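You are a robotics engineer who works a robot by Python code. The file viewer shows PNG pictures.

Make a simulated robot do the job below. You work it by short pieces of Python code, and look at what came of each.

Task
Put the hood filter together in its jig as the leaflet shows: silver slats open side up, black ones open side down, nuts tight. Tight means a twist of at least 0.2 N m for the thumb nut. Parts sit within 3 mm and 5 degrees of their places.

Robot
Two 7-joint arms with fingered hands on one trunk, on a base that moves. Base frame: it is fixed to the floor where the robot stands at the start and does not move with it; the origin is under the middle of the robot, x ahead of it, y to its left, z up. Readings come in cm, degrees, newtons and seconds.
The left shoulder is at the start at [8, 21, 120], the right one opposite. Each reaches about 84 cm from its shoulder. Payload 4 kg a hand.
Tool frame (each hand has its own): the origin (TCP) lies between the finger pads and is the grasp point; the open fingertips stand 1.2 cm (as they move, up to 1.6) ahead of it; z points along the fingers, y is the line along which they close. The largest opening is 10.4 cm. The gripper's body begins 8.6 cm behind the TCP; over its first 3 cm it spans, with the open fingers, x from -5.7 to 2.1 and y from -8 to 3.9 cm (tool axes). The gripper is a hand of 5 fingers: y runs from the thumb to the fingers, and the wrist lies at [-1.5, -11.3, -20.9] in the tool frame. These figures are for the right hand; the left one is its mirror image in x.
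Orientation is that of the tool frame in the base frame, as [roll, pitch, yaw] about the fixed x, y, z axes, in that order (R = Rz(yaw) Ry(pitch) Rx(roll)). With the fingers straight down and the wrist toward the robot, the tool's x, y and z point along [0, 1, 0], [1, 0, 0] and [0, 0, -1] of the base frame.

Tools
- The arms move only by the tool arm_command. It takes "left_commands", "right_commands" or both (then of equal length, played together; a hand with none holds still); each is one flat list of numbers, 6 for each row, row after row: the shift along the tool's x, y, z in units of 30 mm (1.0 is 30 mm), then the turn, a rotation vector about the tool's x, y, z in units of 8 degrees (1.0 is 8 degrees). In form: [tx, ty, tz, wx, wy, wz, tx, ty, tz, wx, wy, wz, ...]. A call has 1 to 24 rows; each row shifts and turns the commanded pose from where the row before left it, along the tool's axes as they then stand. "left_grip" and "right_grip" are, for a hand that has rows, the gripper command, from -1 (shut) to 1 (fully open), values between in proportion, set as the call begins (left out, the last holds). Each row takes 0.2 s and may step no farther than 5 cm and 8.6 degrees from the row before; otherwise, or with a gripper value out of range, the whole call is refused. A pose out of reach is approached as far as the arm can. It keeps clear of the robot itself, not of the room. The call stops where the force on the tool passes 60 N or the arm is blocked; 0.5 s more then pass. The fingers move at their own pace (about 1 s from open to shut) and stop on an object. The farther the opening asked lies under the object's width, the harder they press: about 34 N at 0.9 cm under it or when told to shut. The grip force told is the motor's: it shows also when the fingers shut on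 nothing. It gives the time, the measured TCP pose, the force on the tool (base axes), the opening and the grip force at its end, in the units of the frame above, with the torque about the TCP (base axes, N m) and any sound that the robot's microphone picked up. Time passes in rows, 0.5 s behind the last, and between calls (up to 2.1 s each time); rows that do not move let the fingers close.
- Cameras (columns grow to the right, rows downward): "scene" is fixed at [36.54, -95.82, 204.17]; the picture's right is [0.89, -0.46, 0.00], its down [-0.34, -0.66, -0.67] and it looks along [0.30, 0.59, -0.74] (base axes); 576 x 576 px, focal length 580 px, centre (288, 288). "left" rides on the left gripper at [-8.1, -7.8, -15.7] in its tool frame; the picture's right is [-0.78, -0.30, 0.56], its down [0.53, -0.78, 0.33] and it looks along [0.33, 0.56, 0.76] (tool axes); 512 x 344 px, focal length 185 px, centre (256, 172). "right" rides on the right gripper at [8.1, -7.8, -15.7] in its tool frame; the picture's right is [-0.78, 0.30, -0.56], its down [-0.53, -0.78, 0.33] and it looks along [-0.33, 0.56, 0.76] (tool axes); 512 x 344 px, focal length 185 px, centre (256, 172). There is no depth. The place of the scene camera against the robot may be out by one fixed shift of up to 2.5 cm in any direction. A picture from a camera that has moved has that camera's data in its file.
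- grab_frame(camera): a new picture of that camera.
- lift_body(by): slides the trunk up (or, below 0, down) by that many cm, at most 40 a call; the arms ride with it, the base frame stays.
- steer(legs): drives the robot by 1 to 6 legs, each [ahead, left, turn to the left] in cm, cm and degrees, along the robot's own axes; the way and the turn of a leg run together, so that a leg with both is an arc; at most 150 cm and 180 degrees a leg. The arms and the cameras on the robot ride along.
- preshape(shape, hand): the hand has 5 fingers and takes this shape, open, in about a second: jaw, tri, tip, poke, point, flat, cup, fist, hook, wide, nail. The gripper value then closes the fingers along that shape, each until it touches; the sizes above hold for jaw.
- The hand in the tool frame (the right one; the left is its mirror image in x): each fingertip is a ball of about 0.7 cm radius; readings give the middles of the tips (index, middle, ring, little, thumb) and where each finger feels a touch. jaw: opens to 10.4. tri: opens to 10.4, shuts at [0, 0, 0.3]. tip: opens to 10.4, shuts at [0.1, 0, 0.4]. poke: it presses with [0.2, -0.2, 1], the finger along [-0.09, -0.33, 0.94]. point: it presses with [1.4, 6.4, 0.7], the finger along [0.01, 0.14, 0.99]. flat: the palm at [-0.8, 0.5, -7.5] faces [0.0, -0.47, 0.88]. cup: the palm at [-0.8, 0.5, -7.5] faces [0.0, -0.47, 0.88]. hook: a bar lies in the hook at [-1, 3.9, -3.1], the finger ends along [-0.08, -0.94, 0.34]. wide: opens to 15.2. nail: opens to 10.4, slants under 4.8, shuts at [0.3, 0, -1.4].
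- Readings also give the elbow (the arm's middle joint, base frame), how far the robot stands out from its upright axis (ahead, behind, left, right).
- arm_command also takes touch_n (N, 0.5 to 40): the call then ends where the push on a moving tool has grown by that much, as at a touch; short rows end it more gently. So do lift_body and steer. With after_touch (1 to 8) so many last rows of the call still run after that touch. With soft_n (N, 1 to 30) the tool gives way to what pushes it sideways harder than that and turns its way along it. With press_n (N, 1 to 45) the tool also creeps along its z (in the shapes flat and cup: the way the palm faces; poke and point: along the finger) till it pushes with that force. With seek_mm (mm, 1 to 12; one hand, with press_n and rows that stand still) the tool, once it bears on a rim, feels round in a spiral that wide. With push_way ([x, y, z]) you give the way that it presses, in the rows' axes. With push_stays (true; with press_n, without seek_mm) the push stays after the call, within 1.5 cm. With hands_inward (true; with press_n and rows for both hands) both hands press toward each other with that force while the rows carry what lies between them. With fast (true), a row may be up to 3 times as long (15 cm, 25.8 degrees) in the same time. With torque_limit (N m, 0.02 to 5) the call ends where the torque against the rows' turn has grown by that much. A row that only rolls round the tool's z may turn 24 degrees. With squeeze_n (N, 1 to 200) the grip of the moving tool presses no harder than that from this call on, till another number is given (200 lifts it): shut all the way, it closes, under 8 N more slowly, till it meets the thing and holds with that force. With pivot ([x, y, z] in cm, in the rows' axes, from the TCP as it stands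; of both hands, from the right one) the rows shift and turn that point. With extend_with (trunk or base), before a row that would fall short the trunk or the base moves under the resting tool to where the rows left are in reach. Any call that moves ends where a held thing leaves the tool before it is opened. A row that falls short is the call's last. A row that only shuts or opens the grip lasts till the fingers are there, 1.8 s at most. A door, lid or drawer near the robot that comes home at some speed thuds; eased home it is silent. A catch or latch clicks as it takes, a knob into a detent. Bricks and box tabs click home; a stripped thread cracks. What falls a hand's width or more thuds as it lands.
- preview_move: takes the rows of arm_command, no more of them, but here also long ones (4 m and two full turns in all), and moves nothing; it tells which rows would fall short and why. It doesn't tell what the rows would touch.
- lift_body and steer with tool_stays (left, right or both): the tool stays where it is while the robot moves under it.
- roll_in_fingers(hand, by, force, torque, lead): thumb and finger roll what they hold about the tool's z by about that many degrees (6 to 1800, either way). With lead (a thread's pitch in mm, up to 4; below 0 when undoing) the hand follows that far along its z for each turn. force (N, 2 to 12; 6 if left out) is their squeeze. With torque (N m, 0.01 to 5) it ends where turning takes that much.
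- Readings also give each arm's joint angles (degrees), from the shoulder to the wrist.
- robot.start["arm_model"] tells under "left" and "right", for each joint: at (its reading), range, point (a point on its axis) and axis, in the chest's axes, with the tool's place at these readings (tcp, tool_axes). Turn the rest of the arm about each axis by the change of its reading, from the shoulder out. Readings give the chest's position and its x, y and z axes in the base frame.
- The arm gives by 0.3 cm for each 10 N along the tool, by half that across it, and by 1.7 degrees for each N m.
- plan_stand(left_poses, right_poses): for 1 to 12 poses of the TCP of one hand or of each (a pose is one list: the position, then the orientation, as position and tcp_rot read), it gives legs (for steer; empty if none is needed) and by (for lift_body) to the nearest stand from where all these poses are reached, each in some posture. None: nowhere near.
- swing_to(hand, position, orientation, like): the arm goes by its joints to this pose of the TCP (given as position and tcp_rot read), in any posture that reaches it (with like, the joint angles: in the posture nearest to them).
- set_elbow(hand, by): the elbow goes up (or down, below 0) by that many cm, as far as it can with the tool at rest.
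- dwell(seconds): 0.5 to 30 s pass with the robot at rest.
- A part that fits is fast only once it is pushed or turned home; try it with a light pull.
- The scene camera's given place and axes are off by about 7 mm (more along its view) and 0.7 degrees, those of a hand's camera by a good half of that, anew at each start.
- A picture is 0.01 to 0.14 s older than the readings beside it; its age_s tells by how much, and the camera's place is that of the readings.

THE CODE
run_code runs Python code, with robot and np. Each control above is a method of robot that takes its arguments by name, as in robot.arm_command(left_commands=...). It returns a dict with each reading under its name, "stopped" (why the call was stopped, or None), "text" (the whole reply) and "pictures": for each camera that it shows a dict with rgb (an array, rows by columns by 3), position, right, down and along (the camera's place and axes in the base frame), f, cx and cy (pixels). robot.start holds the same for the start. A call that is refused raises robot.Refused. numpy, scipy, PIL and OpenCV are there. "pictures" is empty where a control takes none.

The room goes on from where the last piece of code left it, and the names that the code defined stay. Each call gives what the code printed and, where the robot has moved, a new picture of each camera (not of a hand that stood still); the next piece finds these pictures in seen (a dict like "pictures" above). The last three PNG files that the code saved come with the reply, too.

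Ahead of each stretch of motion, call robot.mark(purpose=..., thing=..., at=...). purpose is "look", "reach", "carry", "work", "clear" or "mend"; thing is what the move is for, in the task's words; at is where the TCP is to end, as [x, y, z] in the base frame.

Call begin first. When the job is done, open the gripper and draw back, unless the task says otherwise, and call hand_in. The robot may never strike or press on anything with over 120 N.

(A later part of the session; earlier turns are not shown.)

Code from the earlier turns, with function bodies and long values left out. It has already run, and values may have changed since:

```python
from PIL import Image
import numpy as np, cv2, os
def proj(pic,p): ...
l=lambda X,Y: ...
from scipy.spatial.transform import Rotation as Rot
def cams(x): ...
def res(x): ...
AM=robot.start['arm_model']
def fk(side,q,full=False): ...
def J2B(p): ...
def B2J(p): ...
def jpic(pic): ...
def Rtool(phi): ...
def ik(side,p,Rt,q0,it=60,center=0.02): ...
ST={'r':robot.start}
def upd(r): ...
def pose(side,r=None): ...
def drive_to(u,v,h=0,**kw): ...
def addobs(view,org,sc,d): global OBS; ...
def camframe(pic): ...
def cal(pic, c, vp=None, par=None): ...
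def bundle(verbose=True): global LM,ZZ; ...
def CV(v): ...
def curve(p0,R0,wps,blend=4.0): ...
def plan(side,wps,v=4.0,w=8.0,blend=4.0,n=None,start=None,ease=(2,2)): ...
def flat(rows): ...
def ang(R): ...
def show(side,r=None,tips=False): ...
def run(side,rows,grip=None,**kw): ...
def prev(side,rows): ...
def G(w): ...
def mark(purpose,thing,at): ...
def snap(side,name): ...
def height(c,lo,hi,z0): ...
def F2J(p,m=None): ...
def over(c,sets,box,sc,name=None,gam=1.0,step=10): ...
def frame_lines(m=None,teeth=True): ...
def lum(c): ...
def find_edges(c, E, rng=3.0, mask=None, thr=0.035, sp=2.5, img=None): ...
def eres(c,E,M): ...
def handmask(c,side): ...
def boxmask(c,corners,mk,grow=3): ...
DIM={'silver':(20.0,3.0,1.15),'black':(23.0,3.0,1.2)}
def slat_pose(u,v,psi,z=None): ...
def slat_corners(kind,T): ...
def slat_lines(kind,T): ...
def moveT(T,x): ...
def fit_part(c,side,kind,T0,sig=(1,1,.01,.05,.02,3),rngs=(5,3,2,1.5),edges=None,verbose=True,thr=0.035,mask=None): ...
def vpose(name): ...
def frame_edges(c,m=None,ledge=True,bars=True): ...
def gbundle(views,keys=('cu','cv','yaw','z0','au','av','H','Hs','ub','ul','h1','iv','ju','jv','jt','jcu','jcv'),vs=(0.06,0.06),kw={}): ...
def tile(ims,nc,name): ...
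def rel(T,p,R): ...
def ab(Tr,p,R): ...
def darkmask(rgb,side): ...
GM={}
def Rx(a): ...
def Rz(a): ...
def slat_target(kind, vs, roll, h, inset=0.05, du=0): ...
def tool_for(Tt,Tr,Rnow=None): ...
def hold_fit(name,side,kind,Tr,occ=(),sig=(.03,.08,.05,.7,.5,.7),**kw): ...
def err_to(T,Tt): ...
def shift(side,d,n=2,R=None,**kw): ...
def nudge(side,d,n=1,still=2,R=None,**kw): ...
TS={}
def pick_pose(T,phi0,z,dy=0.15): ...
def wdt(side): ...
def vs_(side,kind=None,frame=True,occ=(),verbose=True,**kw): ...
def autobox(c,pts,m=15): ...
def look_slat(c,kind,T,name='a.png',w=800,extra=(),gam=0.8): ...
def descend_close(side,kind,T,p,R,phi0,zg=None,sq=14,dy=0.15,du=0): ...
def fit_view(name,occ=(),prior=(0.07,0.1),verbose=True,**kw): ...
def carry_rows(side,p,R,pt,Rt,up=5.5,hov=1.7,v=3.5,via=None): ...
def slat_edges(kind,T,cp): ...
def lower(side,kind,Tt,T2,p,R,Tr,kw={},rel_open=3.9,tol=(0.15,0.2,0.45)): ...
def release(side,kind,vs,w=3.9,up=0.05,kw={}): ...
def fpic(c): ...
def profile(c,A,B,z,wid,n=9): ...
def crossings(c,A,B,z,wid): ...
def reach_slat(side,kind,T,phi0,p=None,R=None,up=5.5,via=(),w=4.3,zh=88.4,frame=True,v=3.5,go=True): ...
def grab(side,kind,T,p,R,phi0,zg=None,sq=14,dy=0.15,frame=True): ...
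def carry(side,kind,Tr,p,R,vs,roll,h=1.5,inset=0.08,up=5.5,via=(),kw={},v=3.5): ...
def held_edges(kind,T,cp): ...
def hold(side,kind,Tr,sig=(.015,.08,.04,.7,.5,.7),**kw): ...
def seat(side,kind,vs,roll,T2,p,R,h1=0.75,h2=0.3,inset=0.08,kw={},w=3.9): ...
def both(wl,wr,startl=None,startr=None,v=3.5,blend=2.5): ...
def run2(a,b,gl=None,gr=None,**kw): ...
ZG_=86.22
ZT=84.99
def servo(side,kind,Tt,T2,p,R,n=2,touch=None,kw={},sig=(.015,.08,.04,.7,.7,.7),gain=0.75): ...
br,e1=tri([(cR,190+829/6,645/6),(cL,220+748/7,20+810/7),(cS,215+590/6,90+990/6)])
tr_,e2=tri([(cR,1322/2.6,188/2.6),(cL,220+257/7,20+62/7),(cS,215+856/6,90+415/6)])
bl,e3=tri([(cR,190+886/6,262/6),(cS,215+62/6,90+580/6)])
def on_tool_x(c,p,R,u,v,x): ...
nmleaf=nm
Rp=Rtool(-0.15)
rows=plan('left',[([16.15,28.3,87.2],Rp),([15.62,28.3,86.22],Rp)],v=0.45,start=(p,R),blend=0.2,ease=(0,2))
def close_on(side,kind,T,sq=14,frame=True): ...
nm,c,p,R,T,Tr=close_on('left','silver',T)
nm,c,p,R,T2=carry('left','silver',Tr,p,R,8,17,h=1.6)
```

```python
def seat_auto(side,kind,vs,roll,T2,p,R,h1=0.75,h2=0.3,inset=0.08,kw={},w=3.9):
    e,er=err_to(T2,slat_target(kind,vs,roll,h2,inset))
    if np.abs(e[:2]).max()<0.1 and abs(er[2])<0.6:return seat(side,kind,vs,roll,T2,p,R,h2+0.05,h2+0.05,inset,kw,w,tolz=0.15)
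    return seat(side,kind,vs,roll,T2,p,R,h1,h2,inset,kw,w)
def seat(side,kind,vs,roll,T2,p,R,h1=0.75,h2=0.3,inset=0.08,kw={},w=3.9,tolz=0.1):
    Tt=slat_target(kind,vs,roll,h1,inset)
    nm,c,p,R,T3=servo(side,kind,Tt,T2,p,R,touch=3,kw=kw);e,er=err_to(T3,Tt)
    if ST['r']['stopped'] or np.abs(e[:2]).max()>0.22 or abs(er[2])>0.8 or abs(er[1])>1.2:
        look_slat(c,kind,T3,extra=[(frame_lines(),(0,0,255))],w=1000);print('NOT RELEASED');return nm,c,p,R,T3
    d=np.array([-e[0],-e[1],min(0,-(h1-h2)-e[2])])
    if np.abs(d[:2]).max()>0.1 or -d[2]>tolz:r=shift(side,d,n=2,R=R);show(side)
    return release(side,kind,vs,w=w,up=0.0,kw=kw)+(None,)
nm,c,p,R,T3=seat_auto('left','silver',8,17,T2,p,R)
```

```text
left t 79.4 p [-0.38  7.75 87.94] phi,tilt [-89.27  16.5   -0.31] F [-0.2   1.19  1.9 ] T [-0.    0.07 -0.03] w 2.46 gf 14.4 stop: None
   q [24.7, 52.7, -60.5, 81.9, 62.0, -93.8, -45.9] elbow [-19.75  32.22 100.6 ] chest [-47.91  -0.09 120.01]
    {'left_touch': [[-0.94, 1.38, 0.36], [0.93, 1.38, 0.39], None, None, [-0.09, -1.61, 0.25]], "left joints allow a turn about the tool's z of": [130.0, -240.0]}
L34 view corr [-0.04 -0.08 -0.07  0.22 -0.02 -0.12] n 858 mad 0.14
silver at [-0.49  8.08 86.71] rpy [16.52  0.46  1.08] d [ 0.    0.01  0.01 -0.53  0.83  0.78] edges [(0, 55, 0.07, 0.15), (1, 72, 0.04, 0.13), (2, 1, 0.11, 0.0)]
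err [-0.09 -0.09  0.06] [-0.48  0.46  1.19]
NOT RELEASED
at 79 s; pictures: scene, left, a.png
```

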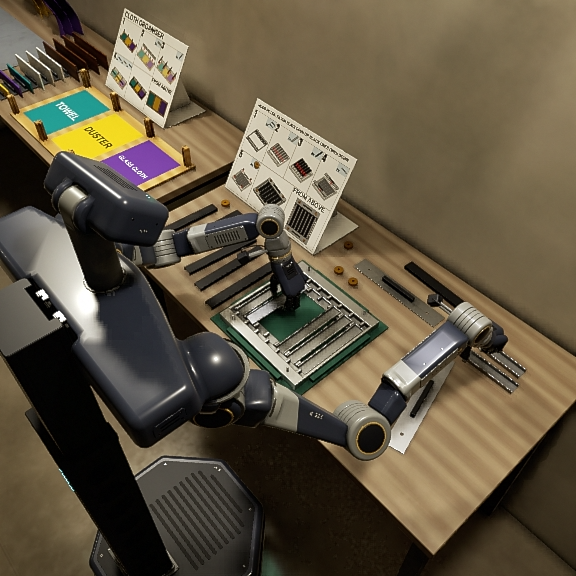

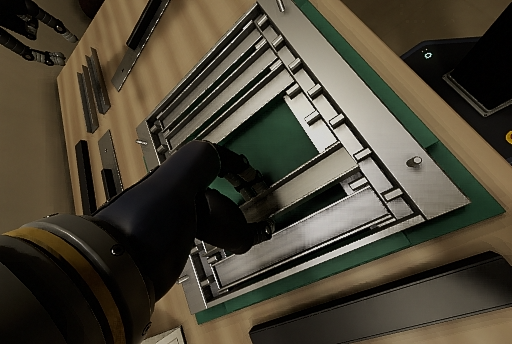

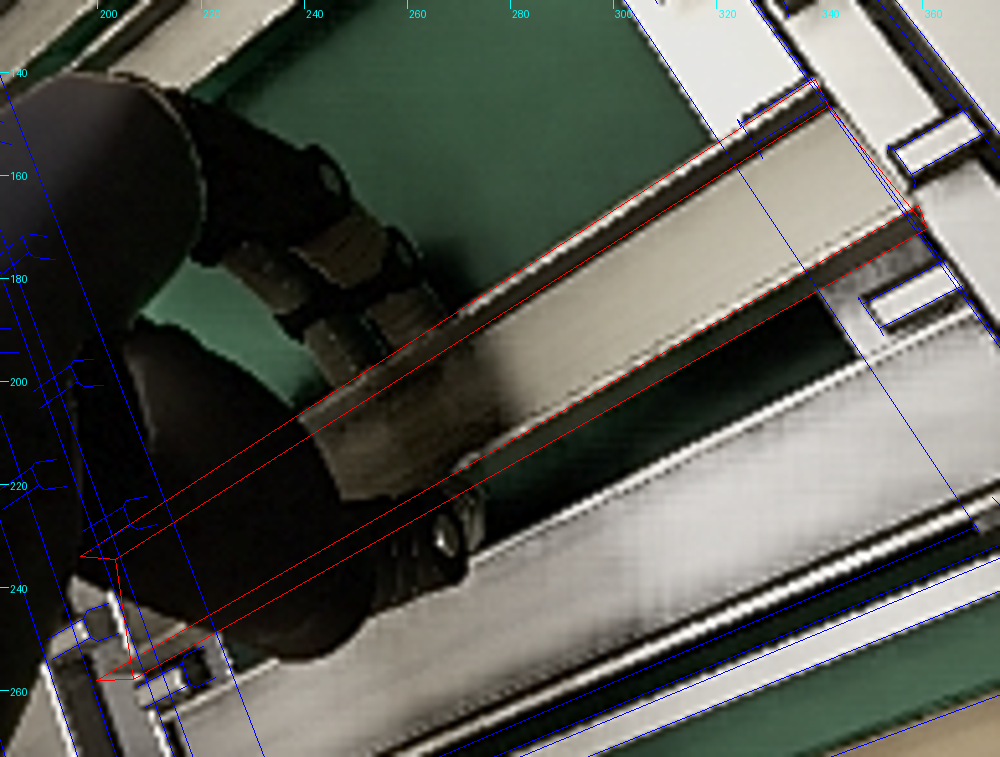

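```python
Tt=slat_target('silver',8,17,0.4,0.1)
nm,c,p,R,T3=servo('left','silver',Tt,T3,p,R,gain=1.0)
e,er=err_to(T3,Tt)
if np.abs(e[:2]).max()<0.14 and abs(er[2])<0.7:nm,c,p,R=release('left','silver',8,up=0.0)
else:look_slat(c,'silver',T3,extra=[(frame_lines(),(0,0,255))],w=1000)
```

```text
left t 80.0 p [-0.33  7.7  87.9 ] phi,tilt [-90.34  17.    -0.21] F [-0.16  0.97 -0.4 ] T [-0.01  0.03  0.  ] w 2.46 gf 14.6 stop: None
   q [24.6, 52.9, -60.8, 81.7, 62.0, -93.9, -46.8] elbow [-19.43  32.15 101.31] chest [-47.9  -0.1 120. ]
    {'left_touch': [[-0.85, 1.28, 0.37], [0.9, 1.43, 0.38], None, None, [-0.02, -1.59, 0.31]], "left joints allow a turn about the tool's z of": [130.0, -120.0]}
L35 view corr [-0.1  -0.06 -0.07  0.14  0.11 -0.08] n 848 mad 0.14
silver at [-0.43  8.16 86.58] rpy [17.19  0.55  0.53] d [-0.    0.01 -0.02  0.23  0.36  0.31] edges [(0, 45, -0.02, 0.14), (1, 72, -0.03, 0.07), (2, 4, -0.31, 0.27)]
err [-0.03 -0.03 -0.11] [0.19 0.55 0.65]
left t 81.7 p [-0.21  7.73 87.87] phi,tilt [-90.68  16.7    0.  ] F [ 0.42  0.82 -0.5 ] T [-0.02  0.01 -0.01] w 3.82 gf 0.0 stop: None
   q [24.7, 52.9, -60.7, 81.8, 62.1, -93.8, -47.2] elbow [-19.35  32.14 100.96] chest [-47.9  -0.1 120. ]
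    {'left_mean force': [0.05, 0.16, -0.09], 'right_mean force': [-0.18, -0.11, -0.23], "left joints allow a turn about the tool's z of": [130.0, -120.0]}
L36 view corr [-0.04 -0.1   0.02  0.2   0.03 -0.08] n 838 mad 0.13
silver at [-0.46  8.23 85.84] rpy [-0.04 -0.05 -0.04] d [-0.05  0.08 -0.01 -0.04 -0.05  0.07] edges [(0, 53, 0.01, 0.18), (1, 16, -0.02, 0.16), (2, 64, -0.01, 0.07)]
seated err (array([-0.05,  0.08, -0.01]), array([-0.04, -0.05,  0.07]))
at 82 s; pictures: scene, left, a.png
```

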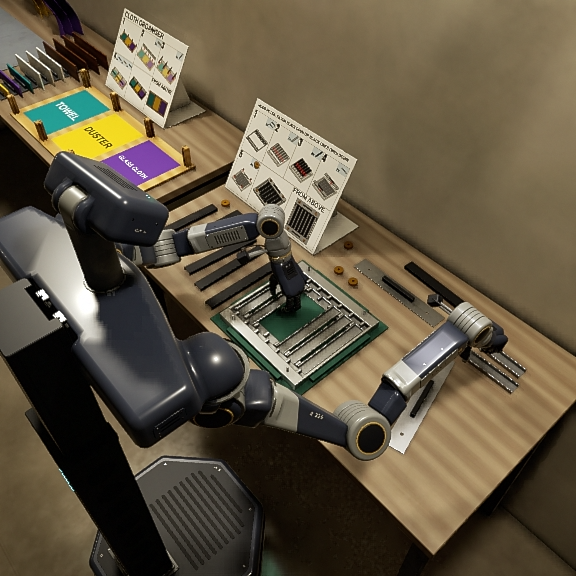

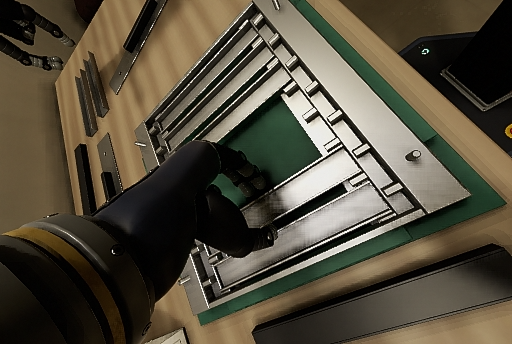

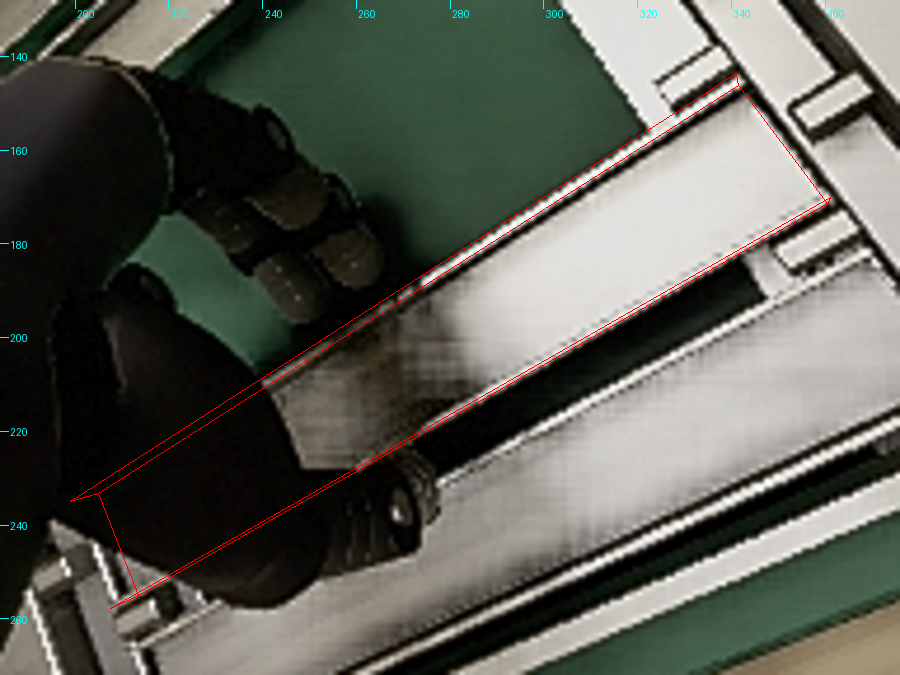

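```python
DIM['black']=(22.9,3.0,1.12)
TB={}
g={'B5':(-3.2,20.1,0),'B4':(-1.5,27.5,0),'B3':(-0.2,33.4,-4),'B2':(3.7,44.5,0),'B1':(-0.3,52.2,-3.5),'B6':(36.4,-16.2,87)}
for k,v in g.items():
    print(k,end=' ');TB[k]=fit_part(CV('S0'),'S','black',slat_pose(*v),rngs=(4,2,1.5))
for k in('B5','B4','B3'):
    print(k,'L1',end=' ');fit_part(CV('L1'),'L','black',TB[k],rngs=(2,1.5))
print('B5 L26',end=' ');T=fit_part(CV('L26'),'L','black',TB['B5'],rngs=(4,2,1.5))
over(CV('L26'),[(slat_lines('black',T),(255,0,0))],(230,185,480,320),5.5,'a.png',gam=0.7)
# leaflet, squared up
def rect(c,O,A,B,W,H,sc):
    a=(A-O)/np.linalg.norm(A-O);b=(B-O)/np.linalg.norm(B-O)
    Gd=O+a*((np.arange(int(W*sc))+.5)/sc)[None,:,None]+b*((np.arange(int(H*sc))+.5)/sc)[::-1,None,None]
    uv=proj(c,Gd)-.5;return Image.fromarray(cv2.remap(c['rgb'],uv[...,0].astype('f4'),uv[...,1].astype('f4'),cv2.INTER_CUBIC))
rect(CV(nmleaf),bl,br,bl+(tr_-br),42,30,30).save('b.png')
for ub,zs in[(-40,120),(-38.5,120),(-38.5,116)]:
    print('stand',ub,zs)
    for sd,ps in{'right':{'S6':(29.7,-37.6,86.2,-1),'B6':(36.5,-16.2,86.2,-3),'B6up':(36.5,-16.2,92,-3),'B5':(-3.2,20,86.2,90),'T2':(5.5,-36,87,105)},'left':{'B1':(-0.3,52.2,86.2,-93),'B4':(-1.5,27.5,86.2,-90)}}.items():
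        print('  ',sd,[(k,)+tuple(np.round(ik(sd,np.array([u-ub,v,z-zs]),Rtool(ph),AM[sd]['at'])[1:3],1)) for k,(u,v,z,ph) in ps.items()])
```

```text
B5 black at [-3.21 20.26 84.99] rpy [-0.   -0.   -0.27] d [-0.01  0.16 -0.   -0.   -0.   -0.27] edges [(0, 50, -0.09, 0.05), (1, 2, 1.48, 0.48), (2, 50, -0.08, 0.07), (3, 4, 0.11, 0.06)]
B4 black at [-1.56 27.64 84.99] rpy [-0.  -0.   0.1] d [-0.06  0.14  0.   -0.   -0.    0.1 ] edges [(0, 49, -0.07, 0.06), (1, 3, 0.4, 0.26), (2, 49, -0.06, 0.05), (3, 4, 0.24, 0.05)]
B3 black at [-0.31 33.67 84.99] rpy [-0.   -0.   -4.65] d [-0.12  0.27  0.   -0.   -0.   -0.65] edges [(0, 49, -0.08, 0.06), (1, 4, 0.63, 0.27), (2, 49, -0.08, 0.07), (3, 4, 0.41, 0.02)]
B2 black at [ 3.57 44.42 84.99] rpy [-0.  -0.  -0.8] d [-0.13 -0.08  0.   -0.   -0.   -0.8 ] edges [(0, 46, -0.08, 0.09), (1, 4, 1.15, 0.37), (2, 46, -0.08, 0.05), (3, 4, 0.29, 0.03)]
B1 black at [-0.5  52.21 84.99] rpy [-0.   -0.   -2.86] d [-0.2  -0.   -0.   -0.   -0.    0.64] edges [(0, 47, -0.06, 0.07), (1, 3, 0.32, 0.33), (2, 47, -0.08, 0.06), (3, 3, 0.22, 0.0)]
B6 black at [ 36.39 -16.41  84.99] rpy [ 0.   -0.   86.79] d [-0.21  0.   -0.    0.   -0.   -0.21] edges [(0, 52, -0.13, 0.05), (1, 4, 0.47, 0.38), (2, 52, -0.12, 0.05), (3, 4, 0.2, 0.06)]
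B5 L1 black at [-3.2  20.31 84.99] rpy [-0.   -0.   -0.22] d [ 0.01  0.05  0.    0.   -0.    0.05] edges [(0, 85, 0.1, 0.24), (1, 10, 0.04, 0.04), (2, 82, 0.07, 0.13), (3, 7, 0.18, 0.06)]
B4 L1 black at [-1.53 27.67 84.99] rpy [-0.   -0.    0.14] d [ 0.03  0.03  0.   -0.   -0.    0.04] edges [(0, 73, 0.12, 0.1), (1, 8, 0.11, 0.11), (2, 73, 0.1, 0.11), (3, 6, 0.17, 0.09)]
B3 L1 black at [-0.27 33.71 84.99] rpy [-0.   -0.   -4.48] d [ 0.04  0.04  0.   -0.   -0.    0.17] edges [(0, 68, 0.01, 0.09), (1, 7, 0.18, 0.16), (2, 67, 0.01, 0.11), (3, 5, 0.39, 0.03)]
B5 L26 black at [-3.22 20.33 84.99] rpy [-0.   -0.   -0.16] d [-0.    0.08  0.    0.   -0.    0.11] edges [(0, 136, -0.01, 0.08), (1, 23, 0.08, 0.05), (2, 128, -0.02, 0.22), (3, 15, 0.47, 0.04)]
stand -40 120
   right [('S6', np.float64(0.0), np.float64(37.0)), ('B6', np.float64(0.0), np.float64(13.5)), ('B6up', np.float64(0.0), np.float64(21.6)), ('B5', np.float64(0.0), np.float64(54.7)), ('T2', np.float64(0.0), np.float64(18.8))]
   left [('B1', np.float64(0.0), np.float64(11.2)), ('B4', np.float64(0.0), np.float64(28.7))]
stand -38.5 120
   right [('S6', np.float64(0.0), np.float64(43.2)), ('B6', np.float64(0.0), np.float64(24.7)), ('B6up', np.float64(0.0), np.float64(30.8)), ('B5', np.float64(0.0), np.float64(54.5)), ('T2', np.float64(0.0), np.float64(19.5))]
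   left [('B1', np.float64(0.0), np.float64(11.8)), ('B4', np.float64(0.0), np.float64(25.6))]
stand -38.5 116
   right [('S6', np.float64(0.0), np.float64(46.6)), ('B6', np.float64(0.0), np.float64(29.3)), ('B6up', np.float64(0.0), np.float64(32.7)), ('B5', np.float64(0.0), np.float64(51.9)), ('T2', np.float64(0.0), np.float64(17.5))]
   left [('B1', np.float64(0.0), np.float64(9.9)), ('B4', np.float64(0.0), np.float64(26.2))]
at 82 s; pictures: a.png, b.png
```

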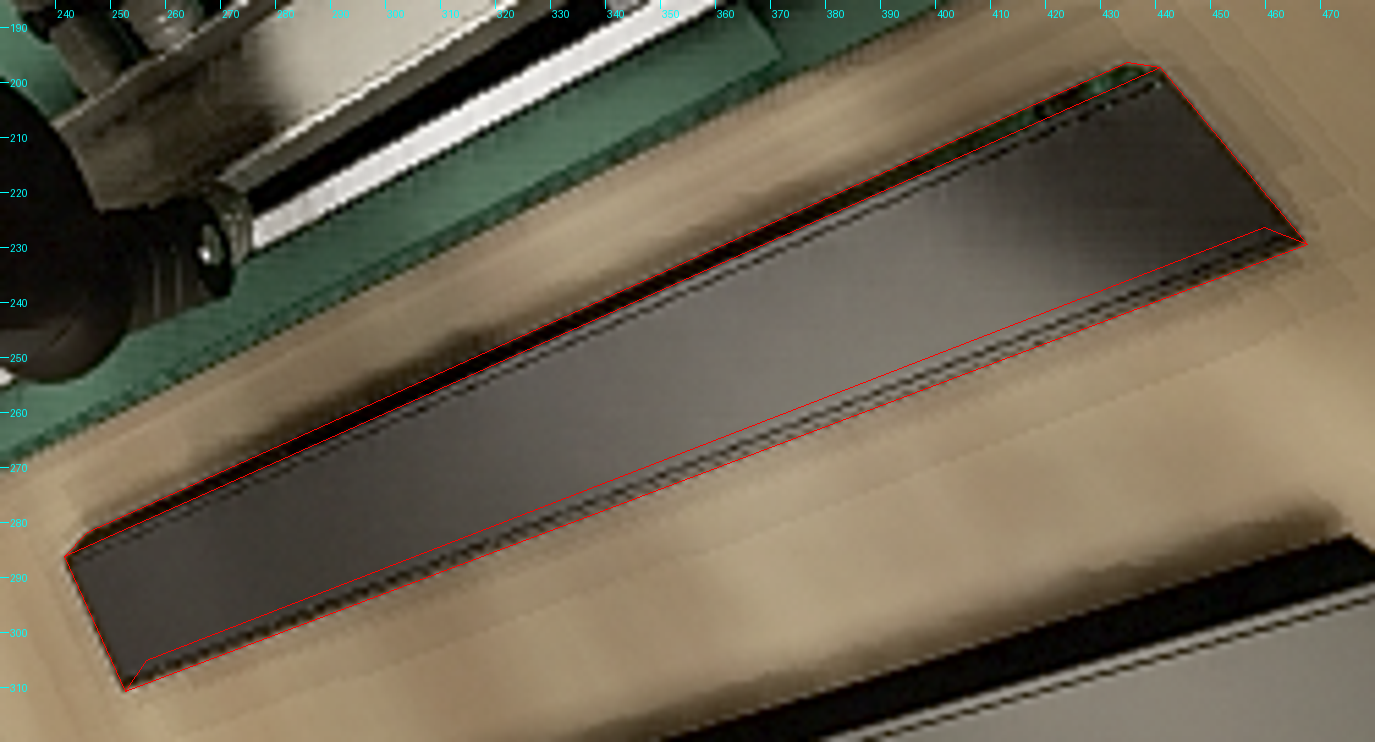

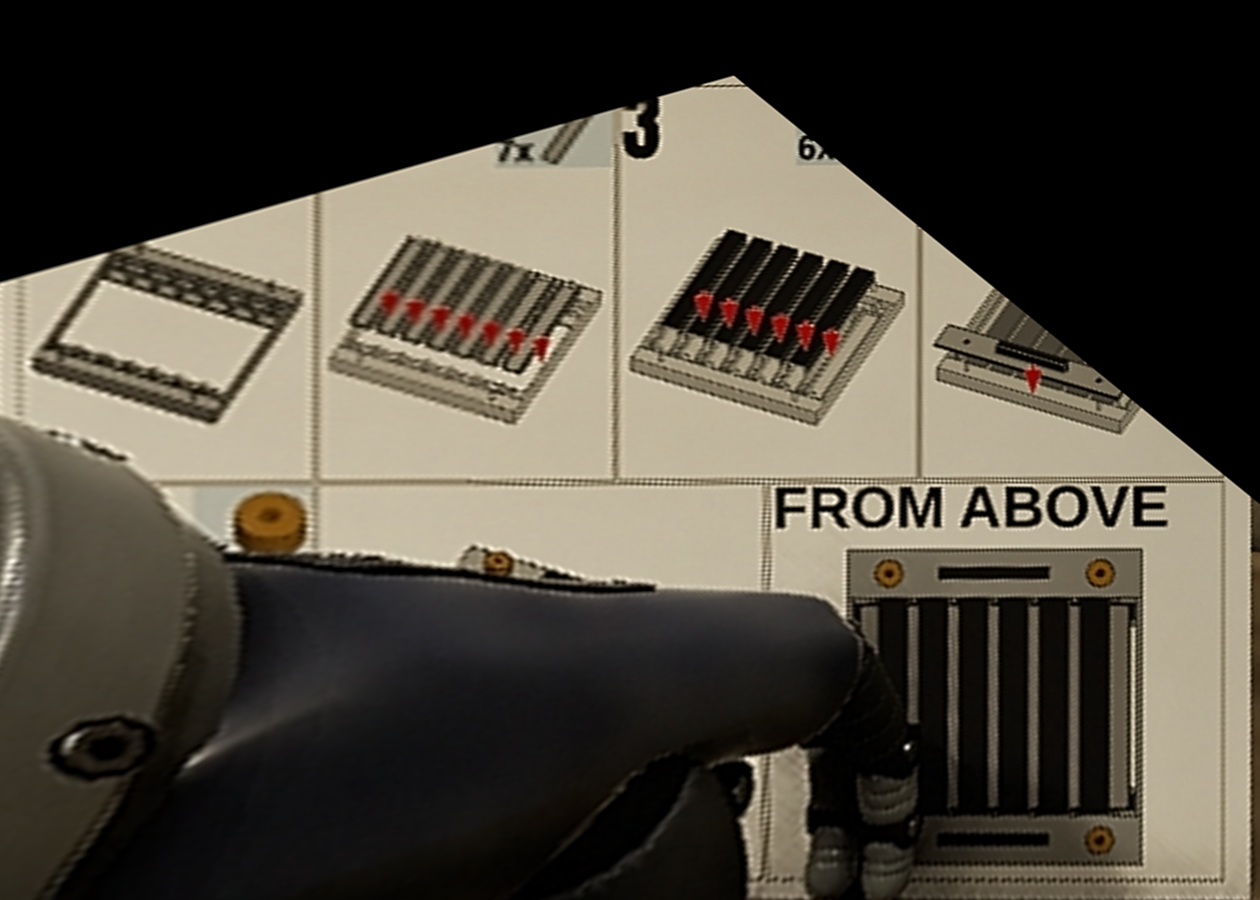

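```python
DIM['black']=(22.85,3.0,1.12)
p,R=vpose('L36')
mark('clear','silver slat',[-10.6,27.6,94])
rows=plan('left',[(p+[0,0,5.5],R),([-10.6,27.6,94],Rtool(-90))],v=3.5,start=(p,R),blend=2.5)
r=run('left',rows,grip=G(3.9));show('left')
mark('reach','silver slat',[29.3,-37.5,93])
r=drive_to(-39,0,-0.68);print(B2J(r['robot x, y, heading'][:2]+[0]),r['robot x, y, heading']);show('left');show('right')
nm,c,p,R=vs_('right',frame=False)
TS['S6']=fit_part(c,'R','silver',slat_pose(29.6,-37.6,88.7));TS['S5']=fit_part(c,'R','silver',slat_pose(24.3,-38.9,90.4))
over(c,[(slat_lines('silver',TS[k]),(255,0,0)) for k in('S5','S6')],(100,130,340,310),4,'a.png');
```

```text
left t 84.2 p [-10.49  27.88  93.81] phi,tilt [-89.98  -0.1    0.2 ] F [-0.2  -0.36  0.1 ] T [-0.02 -0.03 -0.03] w 3.82 gf 0.0 stop: None
   q [77.6, 57.5, -70.5, 98.6, 95.6, -100.7, -69.8] elbow [-36.26  45.57 103.22] chest [-47.95  -0.22 119.91]
    {"left joints allow a turn about the tool's z of": [130.0, -130.0]}
leg [9.15 0.03] 0.0
[-39.2   -0.05   0.  ] [45.51, -20.84, 14.1]
left t 86.0 p [-1.43 27.68 94.02] phi,tilt [-89.98  -0.1    0.1 ] F [-1.31  0.14  0.5 ] T [ 0.01 -0.02  0.01] w 3.82 gf 0.1 stop: None
   q [77.5, 57.5, -70.5, 98.7, 95.5, -100.8, -69.6] elbow [-27.37  45.54 103.16] chest [-38.89  -0.15 120.08]
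right t 86.0 p [ 29.27 -37.65  93.07] phi,tilt [-1.38  0.   -0.1 ] F [-0.8   0.11 -0.8 ] T [ 0.   -0.03  0.  ] w 3.84 gf 0.1 stop: None
   q [36.1, 63.2, -40.8, 51.6, 39.2, -67.4, -3.4] elbow [-11.14 -37.68 104.85] chest [-38.89  -0.15 120.08]
silver at [ 29.59 -37.66  84.99] rpy [ 0.    0.   88.47] d [-0.06  0.01 -0.    0.    0.   -0.23] edges [(0, 58, -0.03, 0.09), (2, 66, -0.04, 0.1), (3, 13, -0.01, 0.19)]
silver at [ 24.31 -38.9   84.99] rpy [ 0.    0.   90.48] d [-0.   -0.01 -0.    0.    0.    0.08] edges [(0, 72, -0.32, 0.09), (1, 11, 0.04, 0.13), (2, 111, -0.16, 0.1), (3, 17, -0.0, 0.06)]
at 86 s; pictures: scene, right, left, a.png
```

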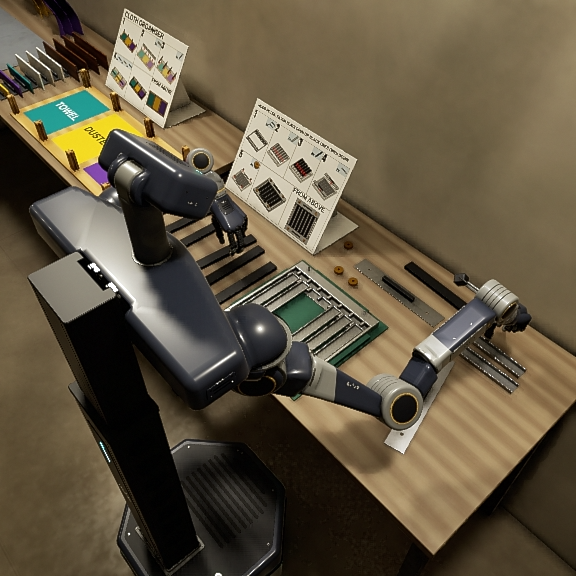

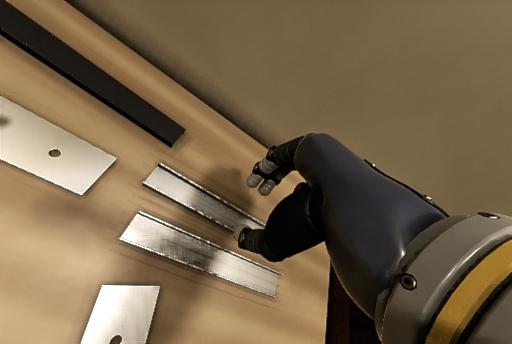

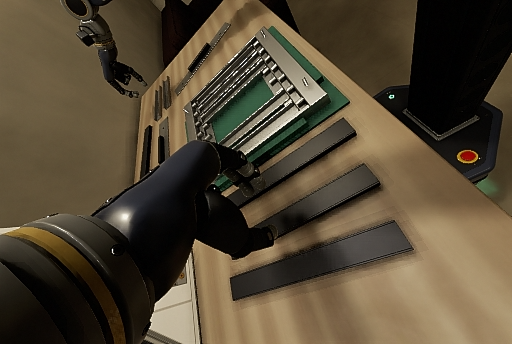

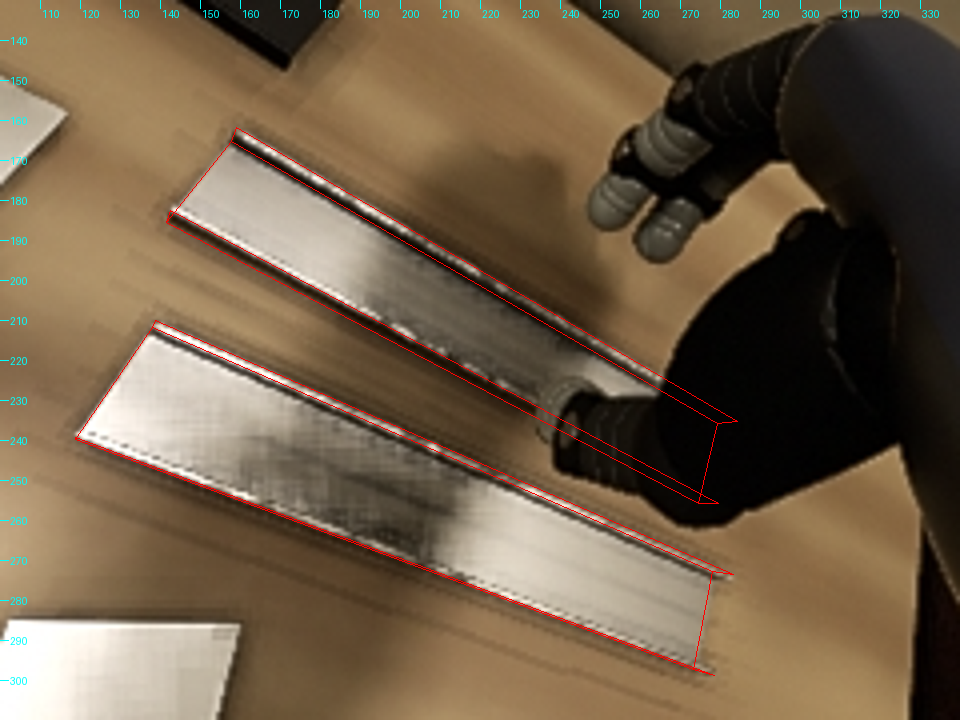

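```python
def grab(side,kind,T,p,R,phi0,zg=None,sq=14,dy=0.15,frame=True):
    pp,Rp=pick_pose(T,phi0,zg or ZG_,dy)
    rows=plan(side,[(pp+[0,0,1.2],Rp),(pp,Rp)],v=0.6,start=(p,R),blend=0.5,ease=(0,2))
    r=run(side,rows,touch_n=3);show(side)
    if pose(side)[0][2]>pp[2]+0.25:raise Exception('not down')
    return close_on(side,kind,T,sq,frame)
def drop_to(side,kind,T,p,R,phi0,zh=88.2,dy=0.15,frame=True,w=None):
    pp,Rp=pick_pose(T,phi0,zh,dy);mark('reach',kind+' slat',pp-[0,0,zh-ZG_])
    r=run(side,plan(side,[(pp,Rp)],v=2.5,start=(p,R)),grip=None if w is None else G(w));show(side)
    nm,c,p,R=vs_(side,frame=frame);T2=fit_part(c,side[0].upper(),kind,T);print('tool',p,'wanted',pp)
    if np.linalg.norm(T2[0]-T[0])>0.4:look_slat(c,kind,T2);raise Exception('slat moved?')
    return nm,c,p,R,T2
nm,c,p,R,T=drop_to('right','silver',TS['S6'],p,R,0,dy=0.25,frame=False)
nm,c,p,R,T,Tr=grab('right','silver',T,p,R,0,dy=0.25,frame=False)
nm,c,p,R,T2=carry('right','silver',Tr,p,R,0,-17,h=1.6)
```

```text
right t 87.2 p [ 29.77 -37.5   88.25] phi,tilt [-1.38  0.1  -0.1 ] F [-0.59 -0.26  0.3 ] T [0.01 0.02 0.04] w 3.84 gf 0.1 stop: None
   q [34.4, 60.2, -40.8, 46.6, 38.3, -60.8, -5.5] elbow [-11.27 -36.71 103.88] chest [-38.88  -0.13 120.08]
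    {"right joints allow a turn about the tool's z of": [80.0, -40.0]}
silver at [ 29.67 -37.57  84.99] rpy [ 0.    0.   88.41] d [ 0.09 -0.08 -0.    0.    0.   -0.06] edges [(0, 57, -0.04, 0.14), (2, 69, -0.06, 0.12), (3, 15, 0.0, 0.28)]
tool [ 29.83 -37.46  88.41] wanted [ 29.84 -37.66  88.2 ]
right t 89.0 p [ 30.   -37.62  86.31] phi,tilt [-1.78  0.2   0.  ] F [0.93 0.38 0.1 ] T [-0.02 -0.   -0.02] w 3.94 gf 0.1 stop: stopped in row 5 (right hand): the force on the tool changed by as much as was asked; the commanded pose now lies on the row's line, as far along as the tool got
   q [33.6, 59.1, -40.6, 43.9, 37.8, -57.8, -6.2] elbow [-11.16 -36.34 102.92] chest [-38.88  -0.14 120.08]
    {"right joints allow a turn about the tool's z of": [80.0, -40.0], 'stopped in row 5 (right hand)': "the force on the tool changed by as much as was asked; the commanded pose now lies on the row's line, as far along as the tool got"}
right t 90.3 p [ 29.99 -37.63  86.3 ] phi,tilt [-1.78  0.1   0.  ] F [-0.8   0.11  0.  ] T [-0.04 -0.02 -0.01] w 2.71 gf 13.9 stop: None
   q [33.7, 59.0, -40.6, 43.9, 37.9, -57.8, -6.3] elbow [-11.16 -36.34 102.92] chest [-38.88  -0.14 120.08]
    {'left_mean force': [0.1, -0.08, -0.04], 'right_mean force': [0.16, 0.01, 0.04], 'right_touch': [[0.92, 1.5, 0.41], [-0.84, 1.52, 0.37], None, None, [-0.01, -1.49, 0.21]], "right joints allow a turn about the tool's z of": [80.0, -40.0]}
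silver at [ 30.07 -37.63  84.93] rpy [ 0.03  0.23 86.99] d [-0.05 -0.4  -0.11  0.03  0.23 -1.42] edges [(0, 59, -0.15, 0.1), (1, 2, 1.55, 0.08), (2, 83, -0.1, 0.11), (3, 14, -0.01, 0.43)]
in hand [0.1  0.08 1.34] [179.96  -0.31   1.04]
18 every row is in reach
right t 94.3 p [-0.58  0.43 89.14] phi,tilt [91.3  17.1   0.93] F [-0.37 -0.21 -0.4 ] T [0.01 0.01 0.  ] w 2.4 gf 14.3 stop: None
   q [14.5, 48.3, -63.2, 95.8, 57.1, -96.6, -27.2] elbow [-10.64 -28.44  99.05] chest [-38.95  -0.07 119.86]
    {'right_touch': [[0.92, 1.52, 0.44], [-0.85, 1.55, 0.46], None, None, [-0.09, -1.59, 0.3]], "right joints allow a turn about the tool's z of": [80.0, -150.0]}
R40 view corr [-0.12 -0.    0.05  0.04  0.    0.04] n 597 mad 0.11
silver at [-0.73  0.11 87.76] rpy [  16.26   -0.66 -177.99] d [-0.    0.01  0.02 -0.77  0.24  1.99] edges [(0, 59, 0.14, 0.17), (1, 2, 0.72, 0.65), (2, 78, 0.05, 0.08)]
err (array([-0.31, -0.03, -0.13]), array([0.73, 0.68, 2.12]))
at 94 s; pictures: scene, right, b.png, a.png
```

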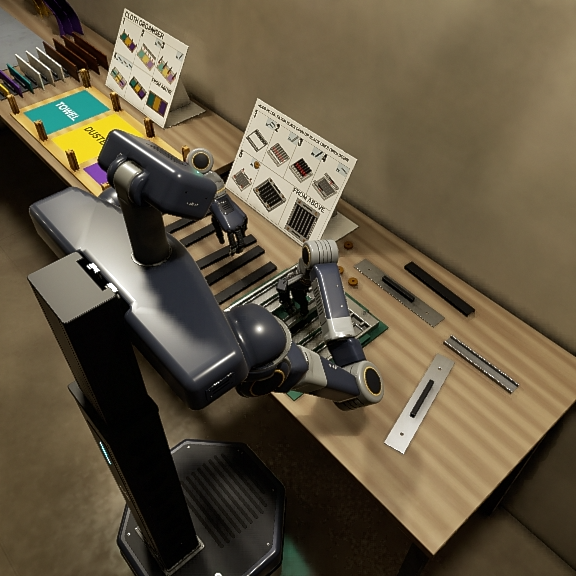

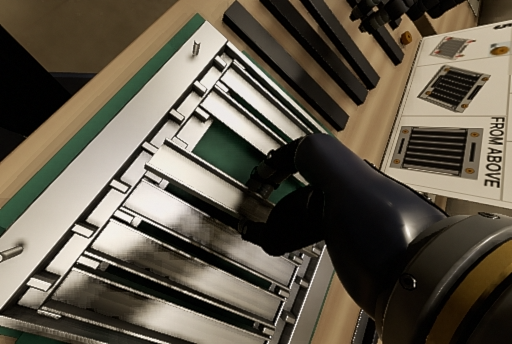

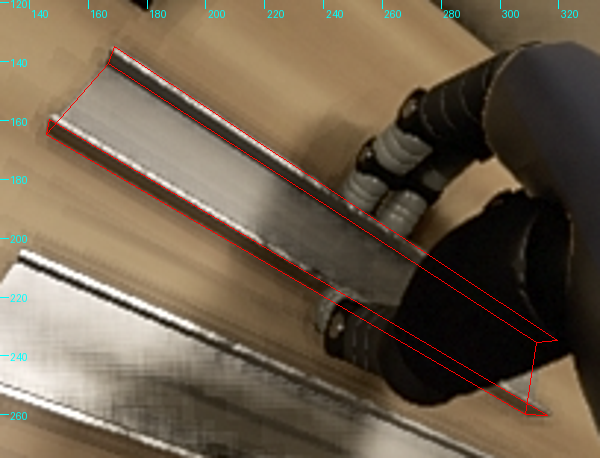

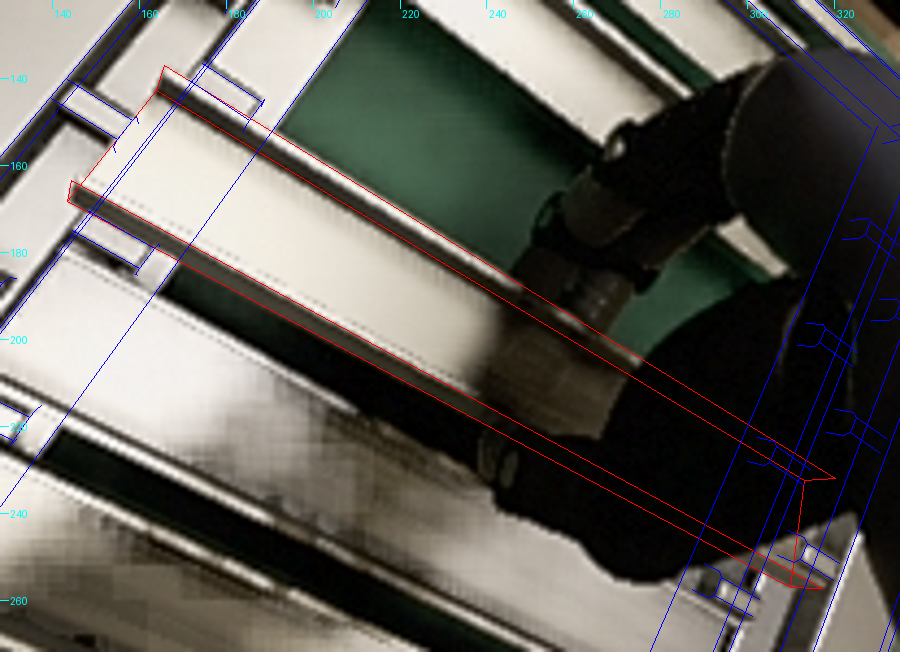

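```python
nm,c,p,R,T2=hold('right','silver',rel(T2,p,R))
nm,c,p,R,T3=seat('right','silver',0,-17,T2,p,R,h1=0.9,h2=0.35)
```

```text
R41 view corr [-0.12 -0.    0.05  0.04  0.    0.04] n 596 mad 0.11
silver at [-0.73  0.12 87.77] rpy [  15.94   -0.71 -177.94] d [-0.   -0.01  0.01 -0.32 -0.03  0.05] edges [(0, 59, 0.06, 0.17), (1, 2, 0.61, 0.73), (2, 78, 0.02, 0.07)]
right t 95.1 p [-0.28  0.49 88.43] phi,tilt [88.99 18.3  -0.1 ] F [-0.37 -0.63 -0.7 ] T [0.02 0.01 0.01] w 2.44 gf 13.8 stop: None
   q [14.2, 47.8, -64.0, 95.6, 54.8, -95.8, -25.5] elbow [-10.55 -28.62  99.2 ] chest [-38.95  -0.05 119.86]
    {'right_touch': [[0.88, 1.5, 0.39], [-0.94, 1.65, 0.39], None, None, [-0.07, -1.48, 0.23]], "right joints allow a turn about the tool's z of": [80.0, -150.0]}
R42 view corr [-0.12  0.09 -0.09  0.14  0.04  0.04] n 567 mad 0.12
silver at [-0.48  0.19 87.16] rpy [ 16.78   0.3  179.6 ] d [-0.   -0.    0.01 -0.1  -0.11 -0.52] edges [(0, 48, 0.03, 0.15), (1, 3, 0.65, 0.69), (2, 79, 0.02, 0.11)]
err [-0.06  0.05 -0.04] [ 0.22 -0.3  -0.28]
right t 96.0 p [-0.15  0.36 87.81] phi,tilt [88.99 18.3  -0.1 ] F [-1.22 -0.71  0.1 ] T [-0.02  0.01  0.02] w 2.44 gf 14.2 stop: None
   q [14.6, 47.1, -64.5, 95.2, 54.1, -95.1, -26.2] elbow [-10.98 -28.67  98.94] chest [-38.99  -0.06 119.86]
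    {'right_touch': [[0.86, 1.45, 0.42], [-0.94, 1.51, 0.38], None, None, [-0.09, -1.52, 0.37]], "right joints allow a turn about the tool's z of": [90.0, -150.0]}
right t 97.7 p [-0.12  0.37 87.82] phi,tilt [88.99 18.3  -0.1 ] F [-0.32 -0.85  0.1 ] T [ 0.   -0.02  0.  ] w 3.86 gf 0.1 stop: None
   q [14.6, 47.1, -64.5, 95.1, 54.1, -95.1, -26.2] elbow [-11.45 -28.28  98.89] chest [-38.97  -0.06 119.85]
    {'left_mean force': [0.05, -0.08, -0.13], 'right_mean force': [-0.16, -0.14, -0.03], "right joints allow a turn about the tool's z of": [90.0, -150.0]}
R43 view corr [-0.05 -0.05 -0.11 -0.04 -0.13 -0.04] n 563 mad 0.15
silver at [-0.51  0.14 85.86] rpy [-0.02  0.08 -0.06] d [-0.09 -0.02  0.   -0.02  0.08  0.05] edges [(0, 72, 0.01, 0.21), (1, 17, 0.0, 0.04), (2, 60, 0.0, 0.2)]
seated err (array([-0.09, -0.02,  0.  ]), array([-0.02,  0.08,  0.05]))
at 98 s; pictures: scene, right, a.png
```

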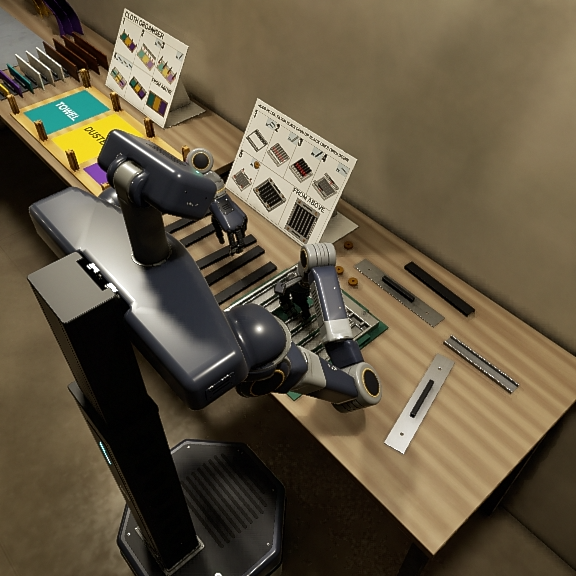

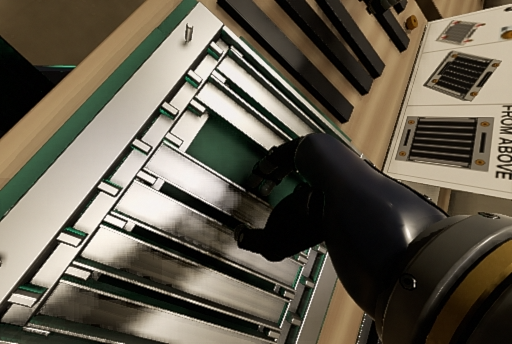

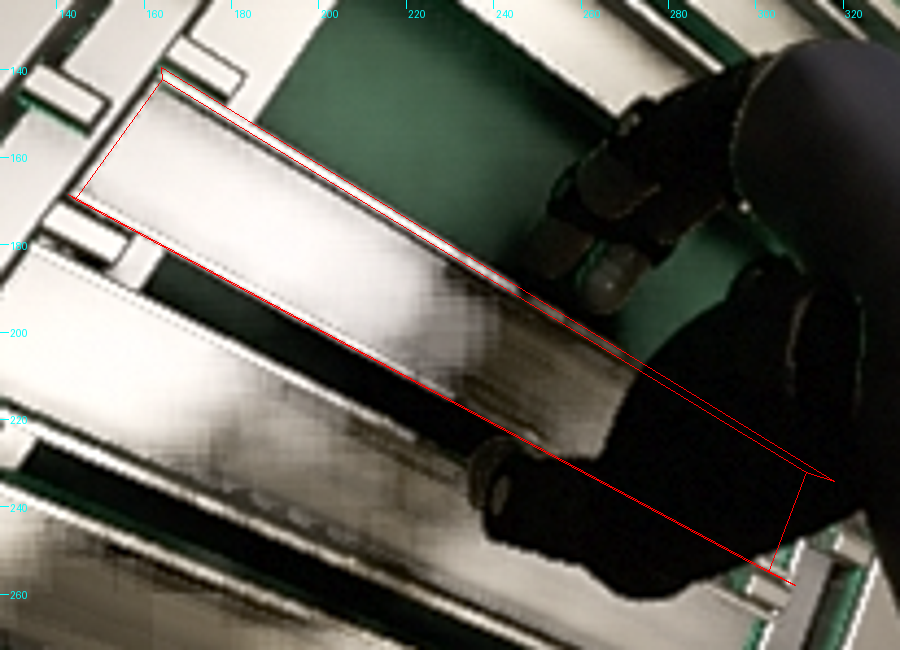

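```python
nm,c,p,R,T=reach_slat('right','silver',TS['S5'],0,p,R,w=4.3,zh=88.2,frame=False)
if np.linalg.norm(T[0]-TS['S5'][0])<0.4:
    nm,c,p,R,T,Tr=grab('right','silver',T,p,R,0,dy=0.05,frame=False)
    nm,c,p,R,T2=carry('right','silver',Tr,p,R,4,0,h=2.0,inset=0)
```

```text
18 every row is in reach
right t 101.7 p [ 24.36 -39.28  88.39] phi,tilt [ 0.32  0.1  -0.3 ] F [ 0.29 -0.49 -0.2 ] T [-0.01  0.03  0.  ] w 4.2 gf 0.0 stop: None
   q [43.2, 52.3, -40.0, 62.1, 36.7, -67.7, -8.5] elbow [-15.69 -37.97 100.26] chest [-38.78  -0.2  120.13]
    {"right joints allow a turn about the tool's z of": [110.0, -60.0]}
tool [ 24.53 -39.16  88.4 ] [ 0.3   0.08 -0.23] wanted [ 24.46 -38.9   88.2 ]
silver at [ 24.41 -38.8   84.99] rpy [ 0.01  0.   90.39] d [ 0.1  -0.1  -0.    0.01  0.   -0.09] edges [(0, 59, -0.15, 0.09), (2, 68, -0.13, 0.11), (3, 15, 0.0, 0.23)]
right t 103.2 p [ 24.35 -38.74  86.26] phi,tilt [ 0.22 -0.2   0.  ] F [-0.55  0.66 -0.4 ] T [-0.01 -0.02 -0.01] w 4.2 gf 0.0 stop: None
   q [43.0, 50.0, -40.1, 61.1, 36.1, -64.9, -9.3] elbow [-16.12 -37.31  99.49] chest [-38.78  -0.2  120.13]
    {"right joints allow a turn about the tool's z of": [110.0, -60.0]}
right t 104.7 p [ 24.33 -38.76  86.3 ] phi,tilt [ 0.22 -0.2   0.  ] F [ 0.45 -1.05 -0.1 ] T [-0.02  0.01 -0.01] w 2.41 gf 14.3 stop: None
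   q [43.0, 50.1, -40.1, 61.2, 36.1, -64.9, -9.2] elbow [-16.12 -37.31  99.49] chest [-38.8   -0.19 120.13]
    {'left_mean force': [0.33, -0.03, -0.08], 'right_mean force': [0.2, -0.09, 0.03], 'right_touch': [[0.89, 1.38, 0.45], [-0.94, 1.32, 0.4], None, None, [-0.01, -1.64, 0.36]], "right joints allow a turn about the tool's z of": [110.0, -60.0]}
silver at [ 24.21 -38.77  84.93] rpy [ 0.02  0.19 89.31] d [ 0.03  0.2  -0.11  0.02  0.19 -1.08] edges [(0, 61, -0.13, 0.12), (2, 82, -0.08, 0.11), (3, 15, -0.02, 0.14)]
in hand [ 0.03 -0.05  1.52] [-179.75   -0.3     1.05]
18 every row is in reach
right t 109.4 p [-0.19  4.17 89.28] phi,tilt [90.82 -0.1   0.5 ] F [ 0.11 -0.75 -1.3 ] T [ 0.02 -0.04 -0.02] w 2.42 gf 14.1 stop: None
   q [18.8, 40.4, -60.3, 96.8, 60.8, -84.2, -35.2] elbow [-14.29 -29.11  96.56] chest [-38.93   0.06 120.09]
    {'right_touch': [[0.84, 1.36, 0.41], [-0.87, 1.38, 0.37], None, None, [-0.12, -1.63, 0.29]], "right joints allow a turn about the tool's z of": [110.0, -150.0]}
R46 view corr [-0.02  0.04 -0.09  0.03 -0.12 -0.06] n 414 mad 0.14
silver at [-0.31  4.24 87.7 ] rpy [  -0.07    0.25 -179.22] d [-0.    0.01 -0.    0.06  0.3   1.14] edges [(0, 41, -0.02, 0.1), (1, 1, 1.49, 0.0), (2, 81, 0.01, 0.08)]
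err (array([ 0.1 ,  0.09, -0.16]), array([ 0.07, -0.25,  0.9 ]))
at 109 s; pictures: scene, right, b.png, a.png
```

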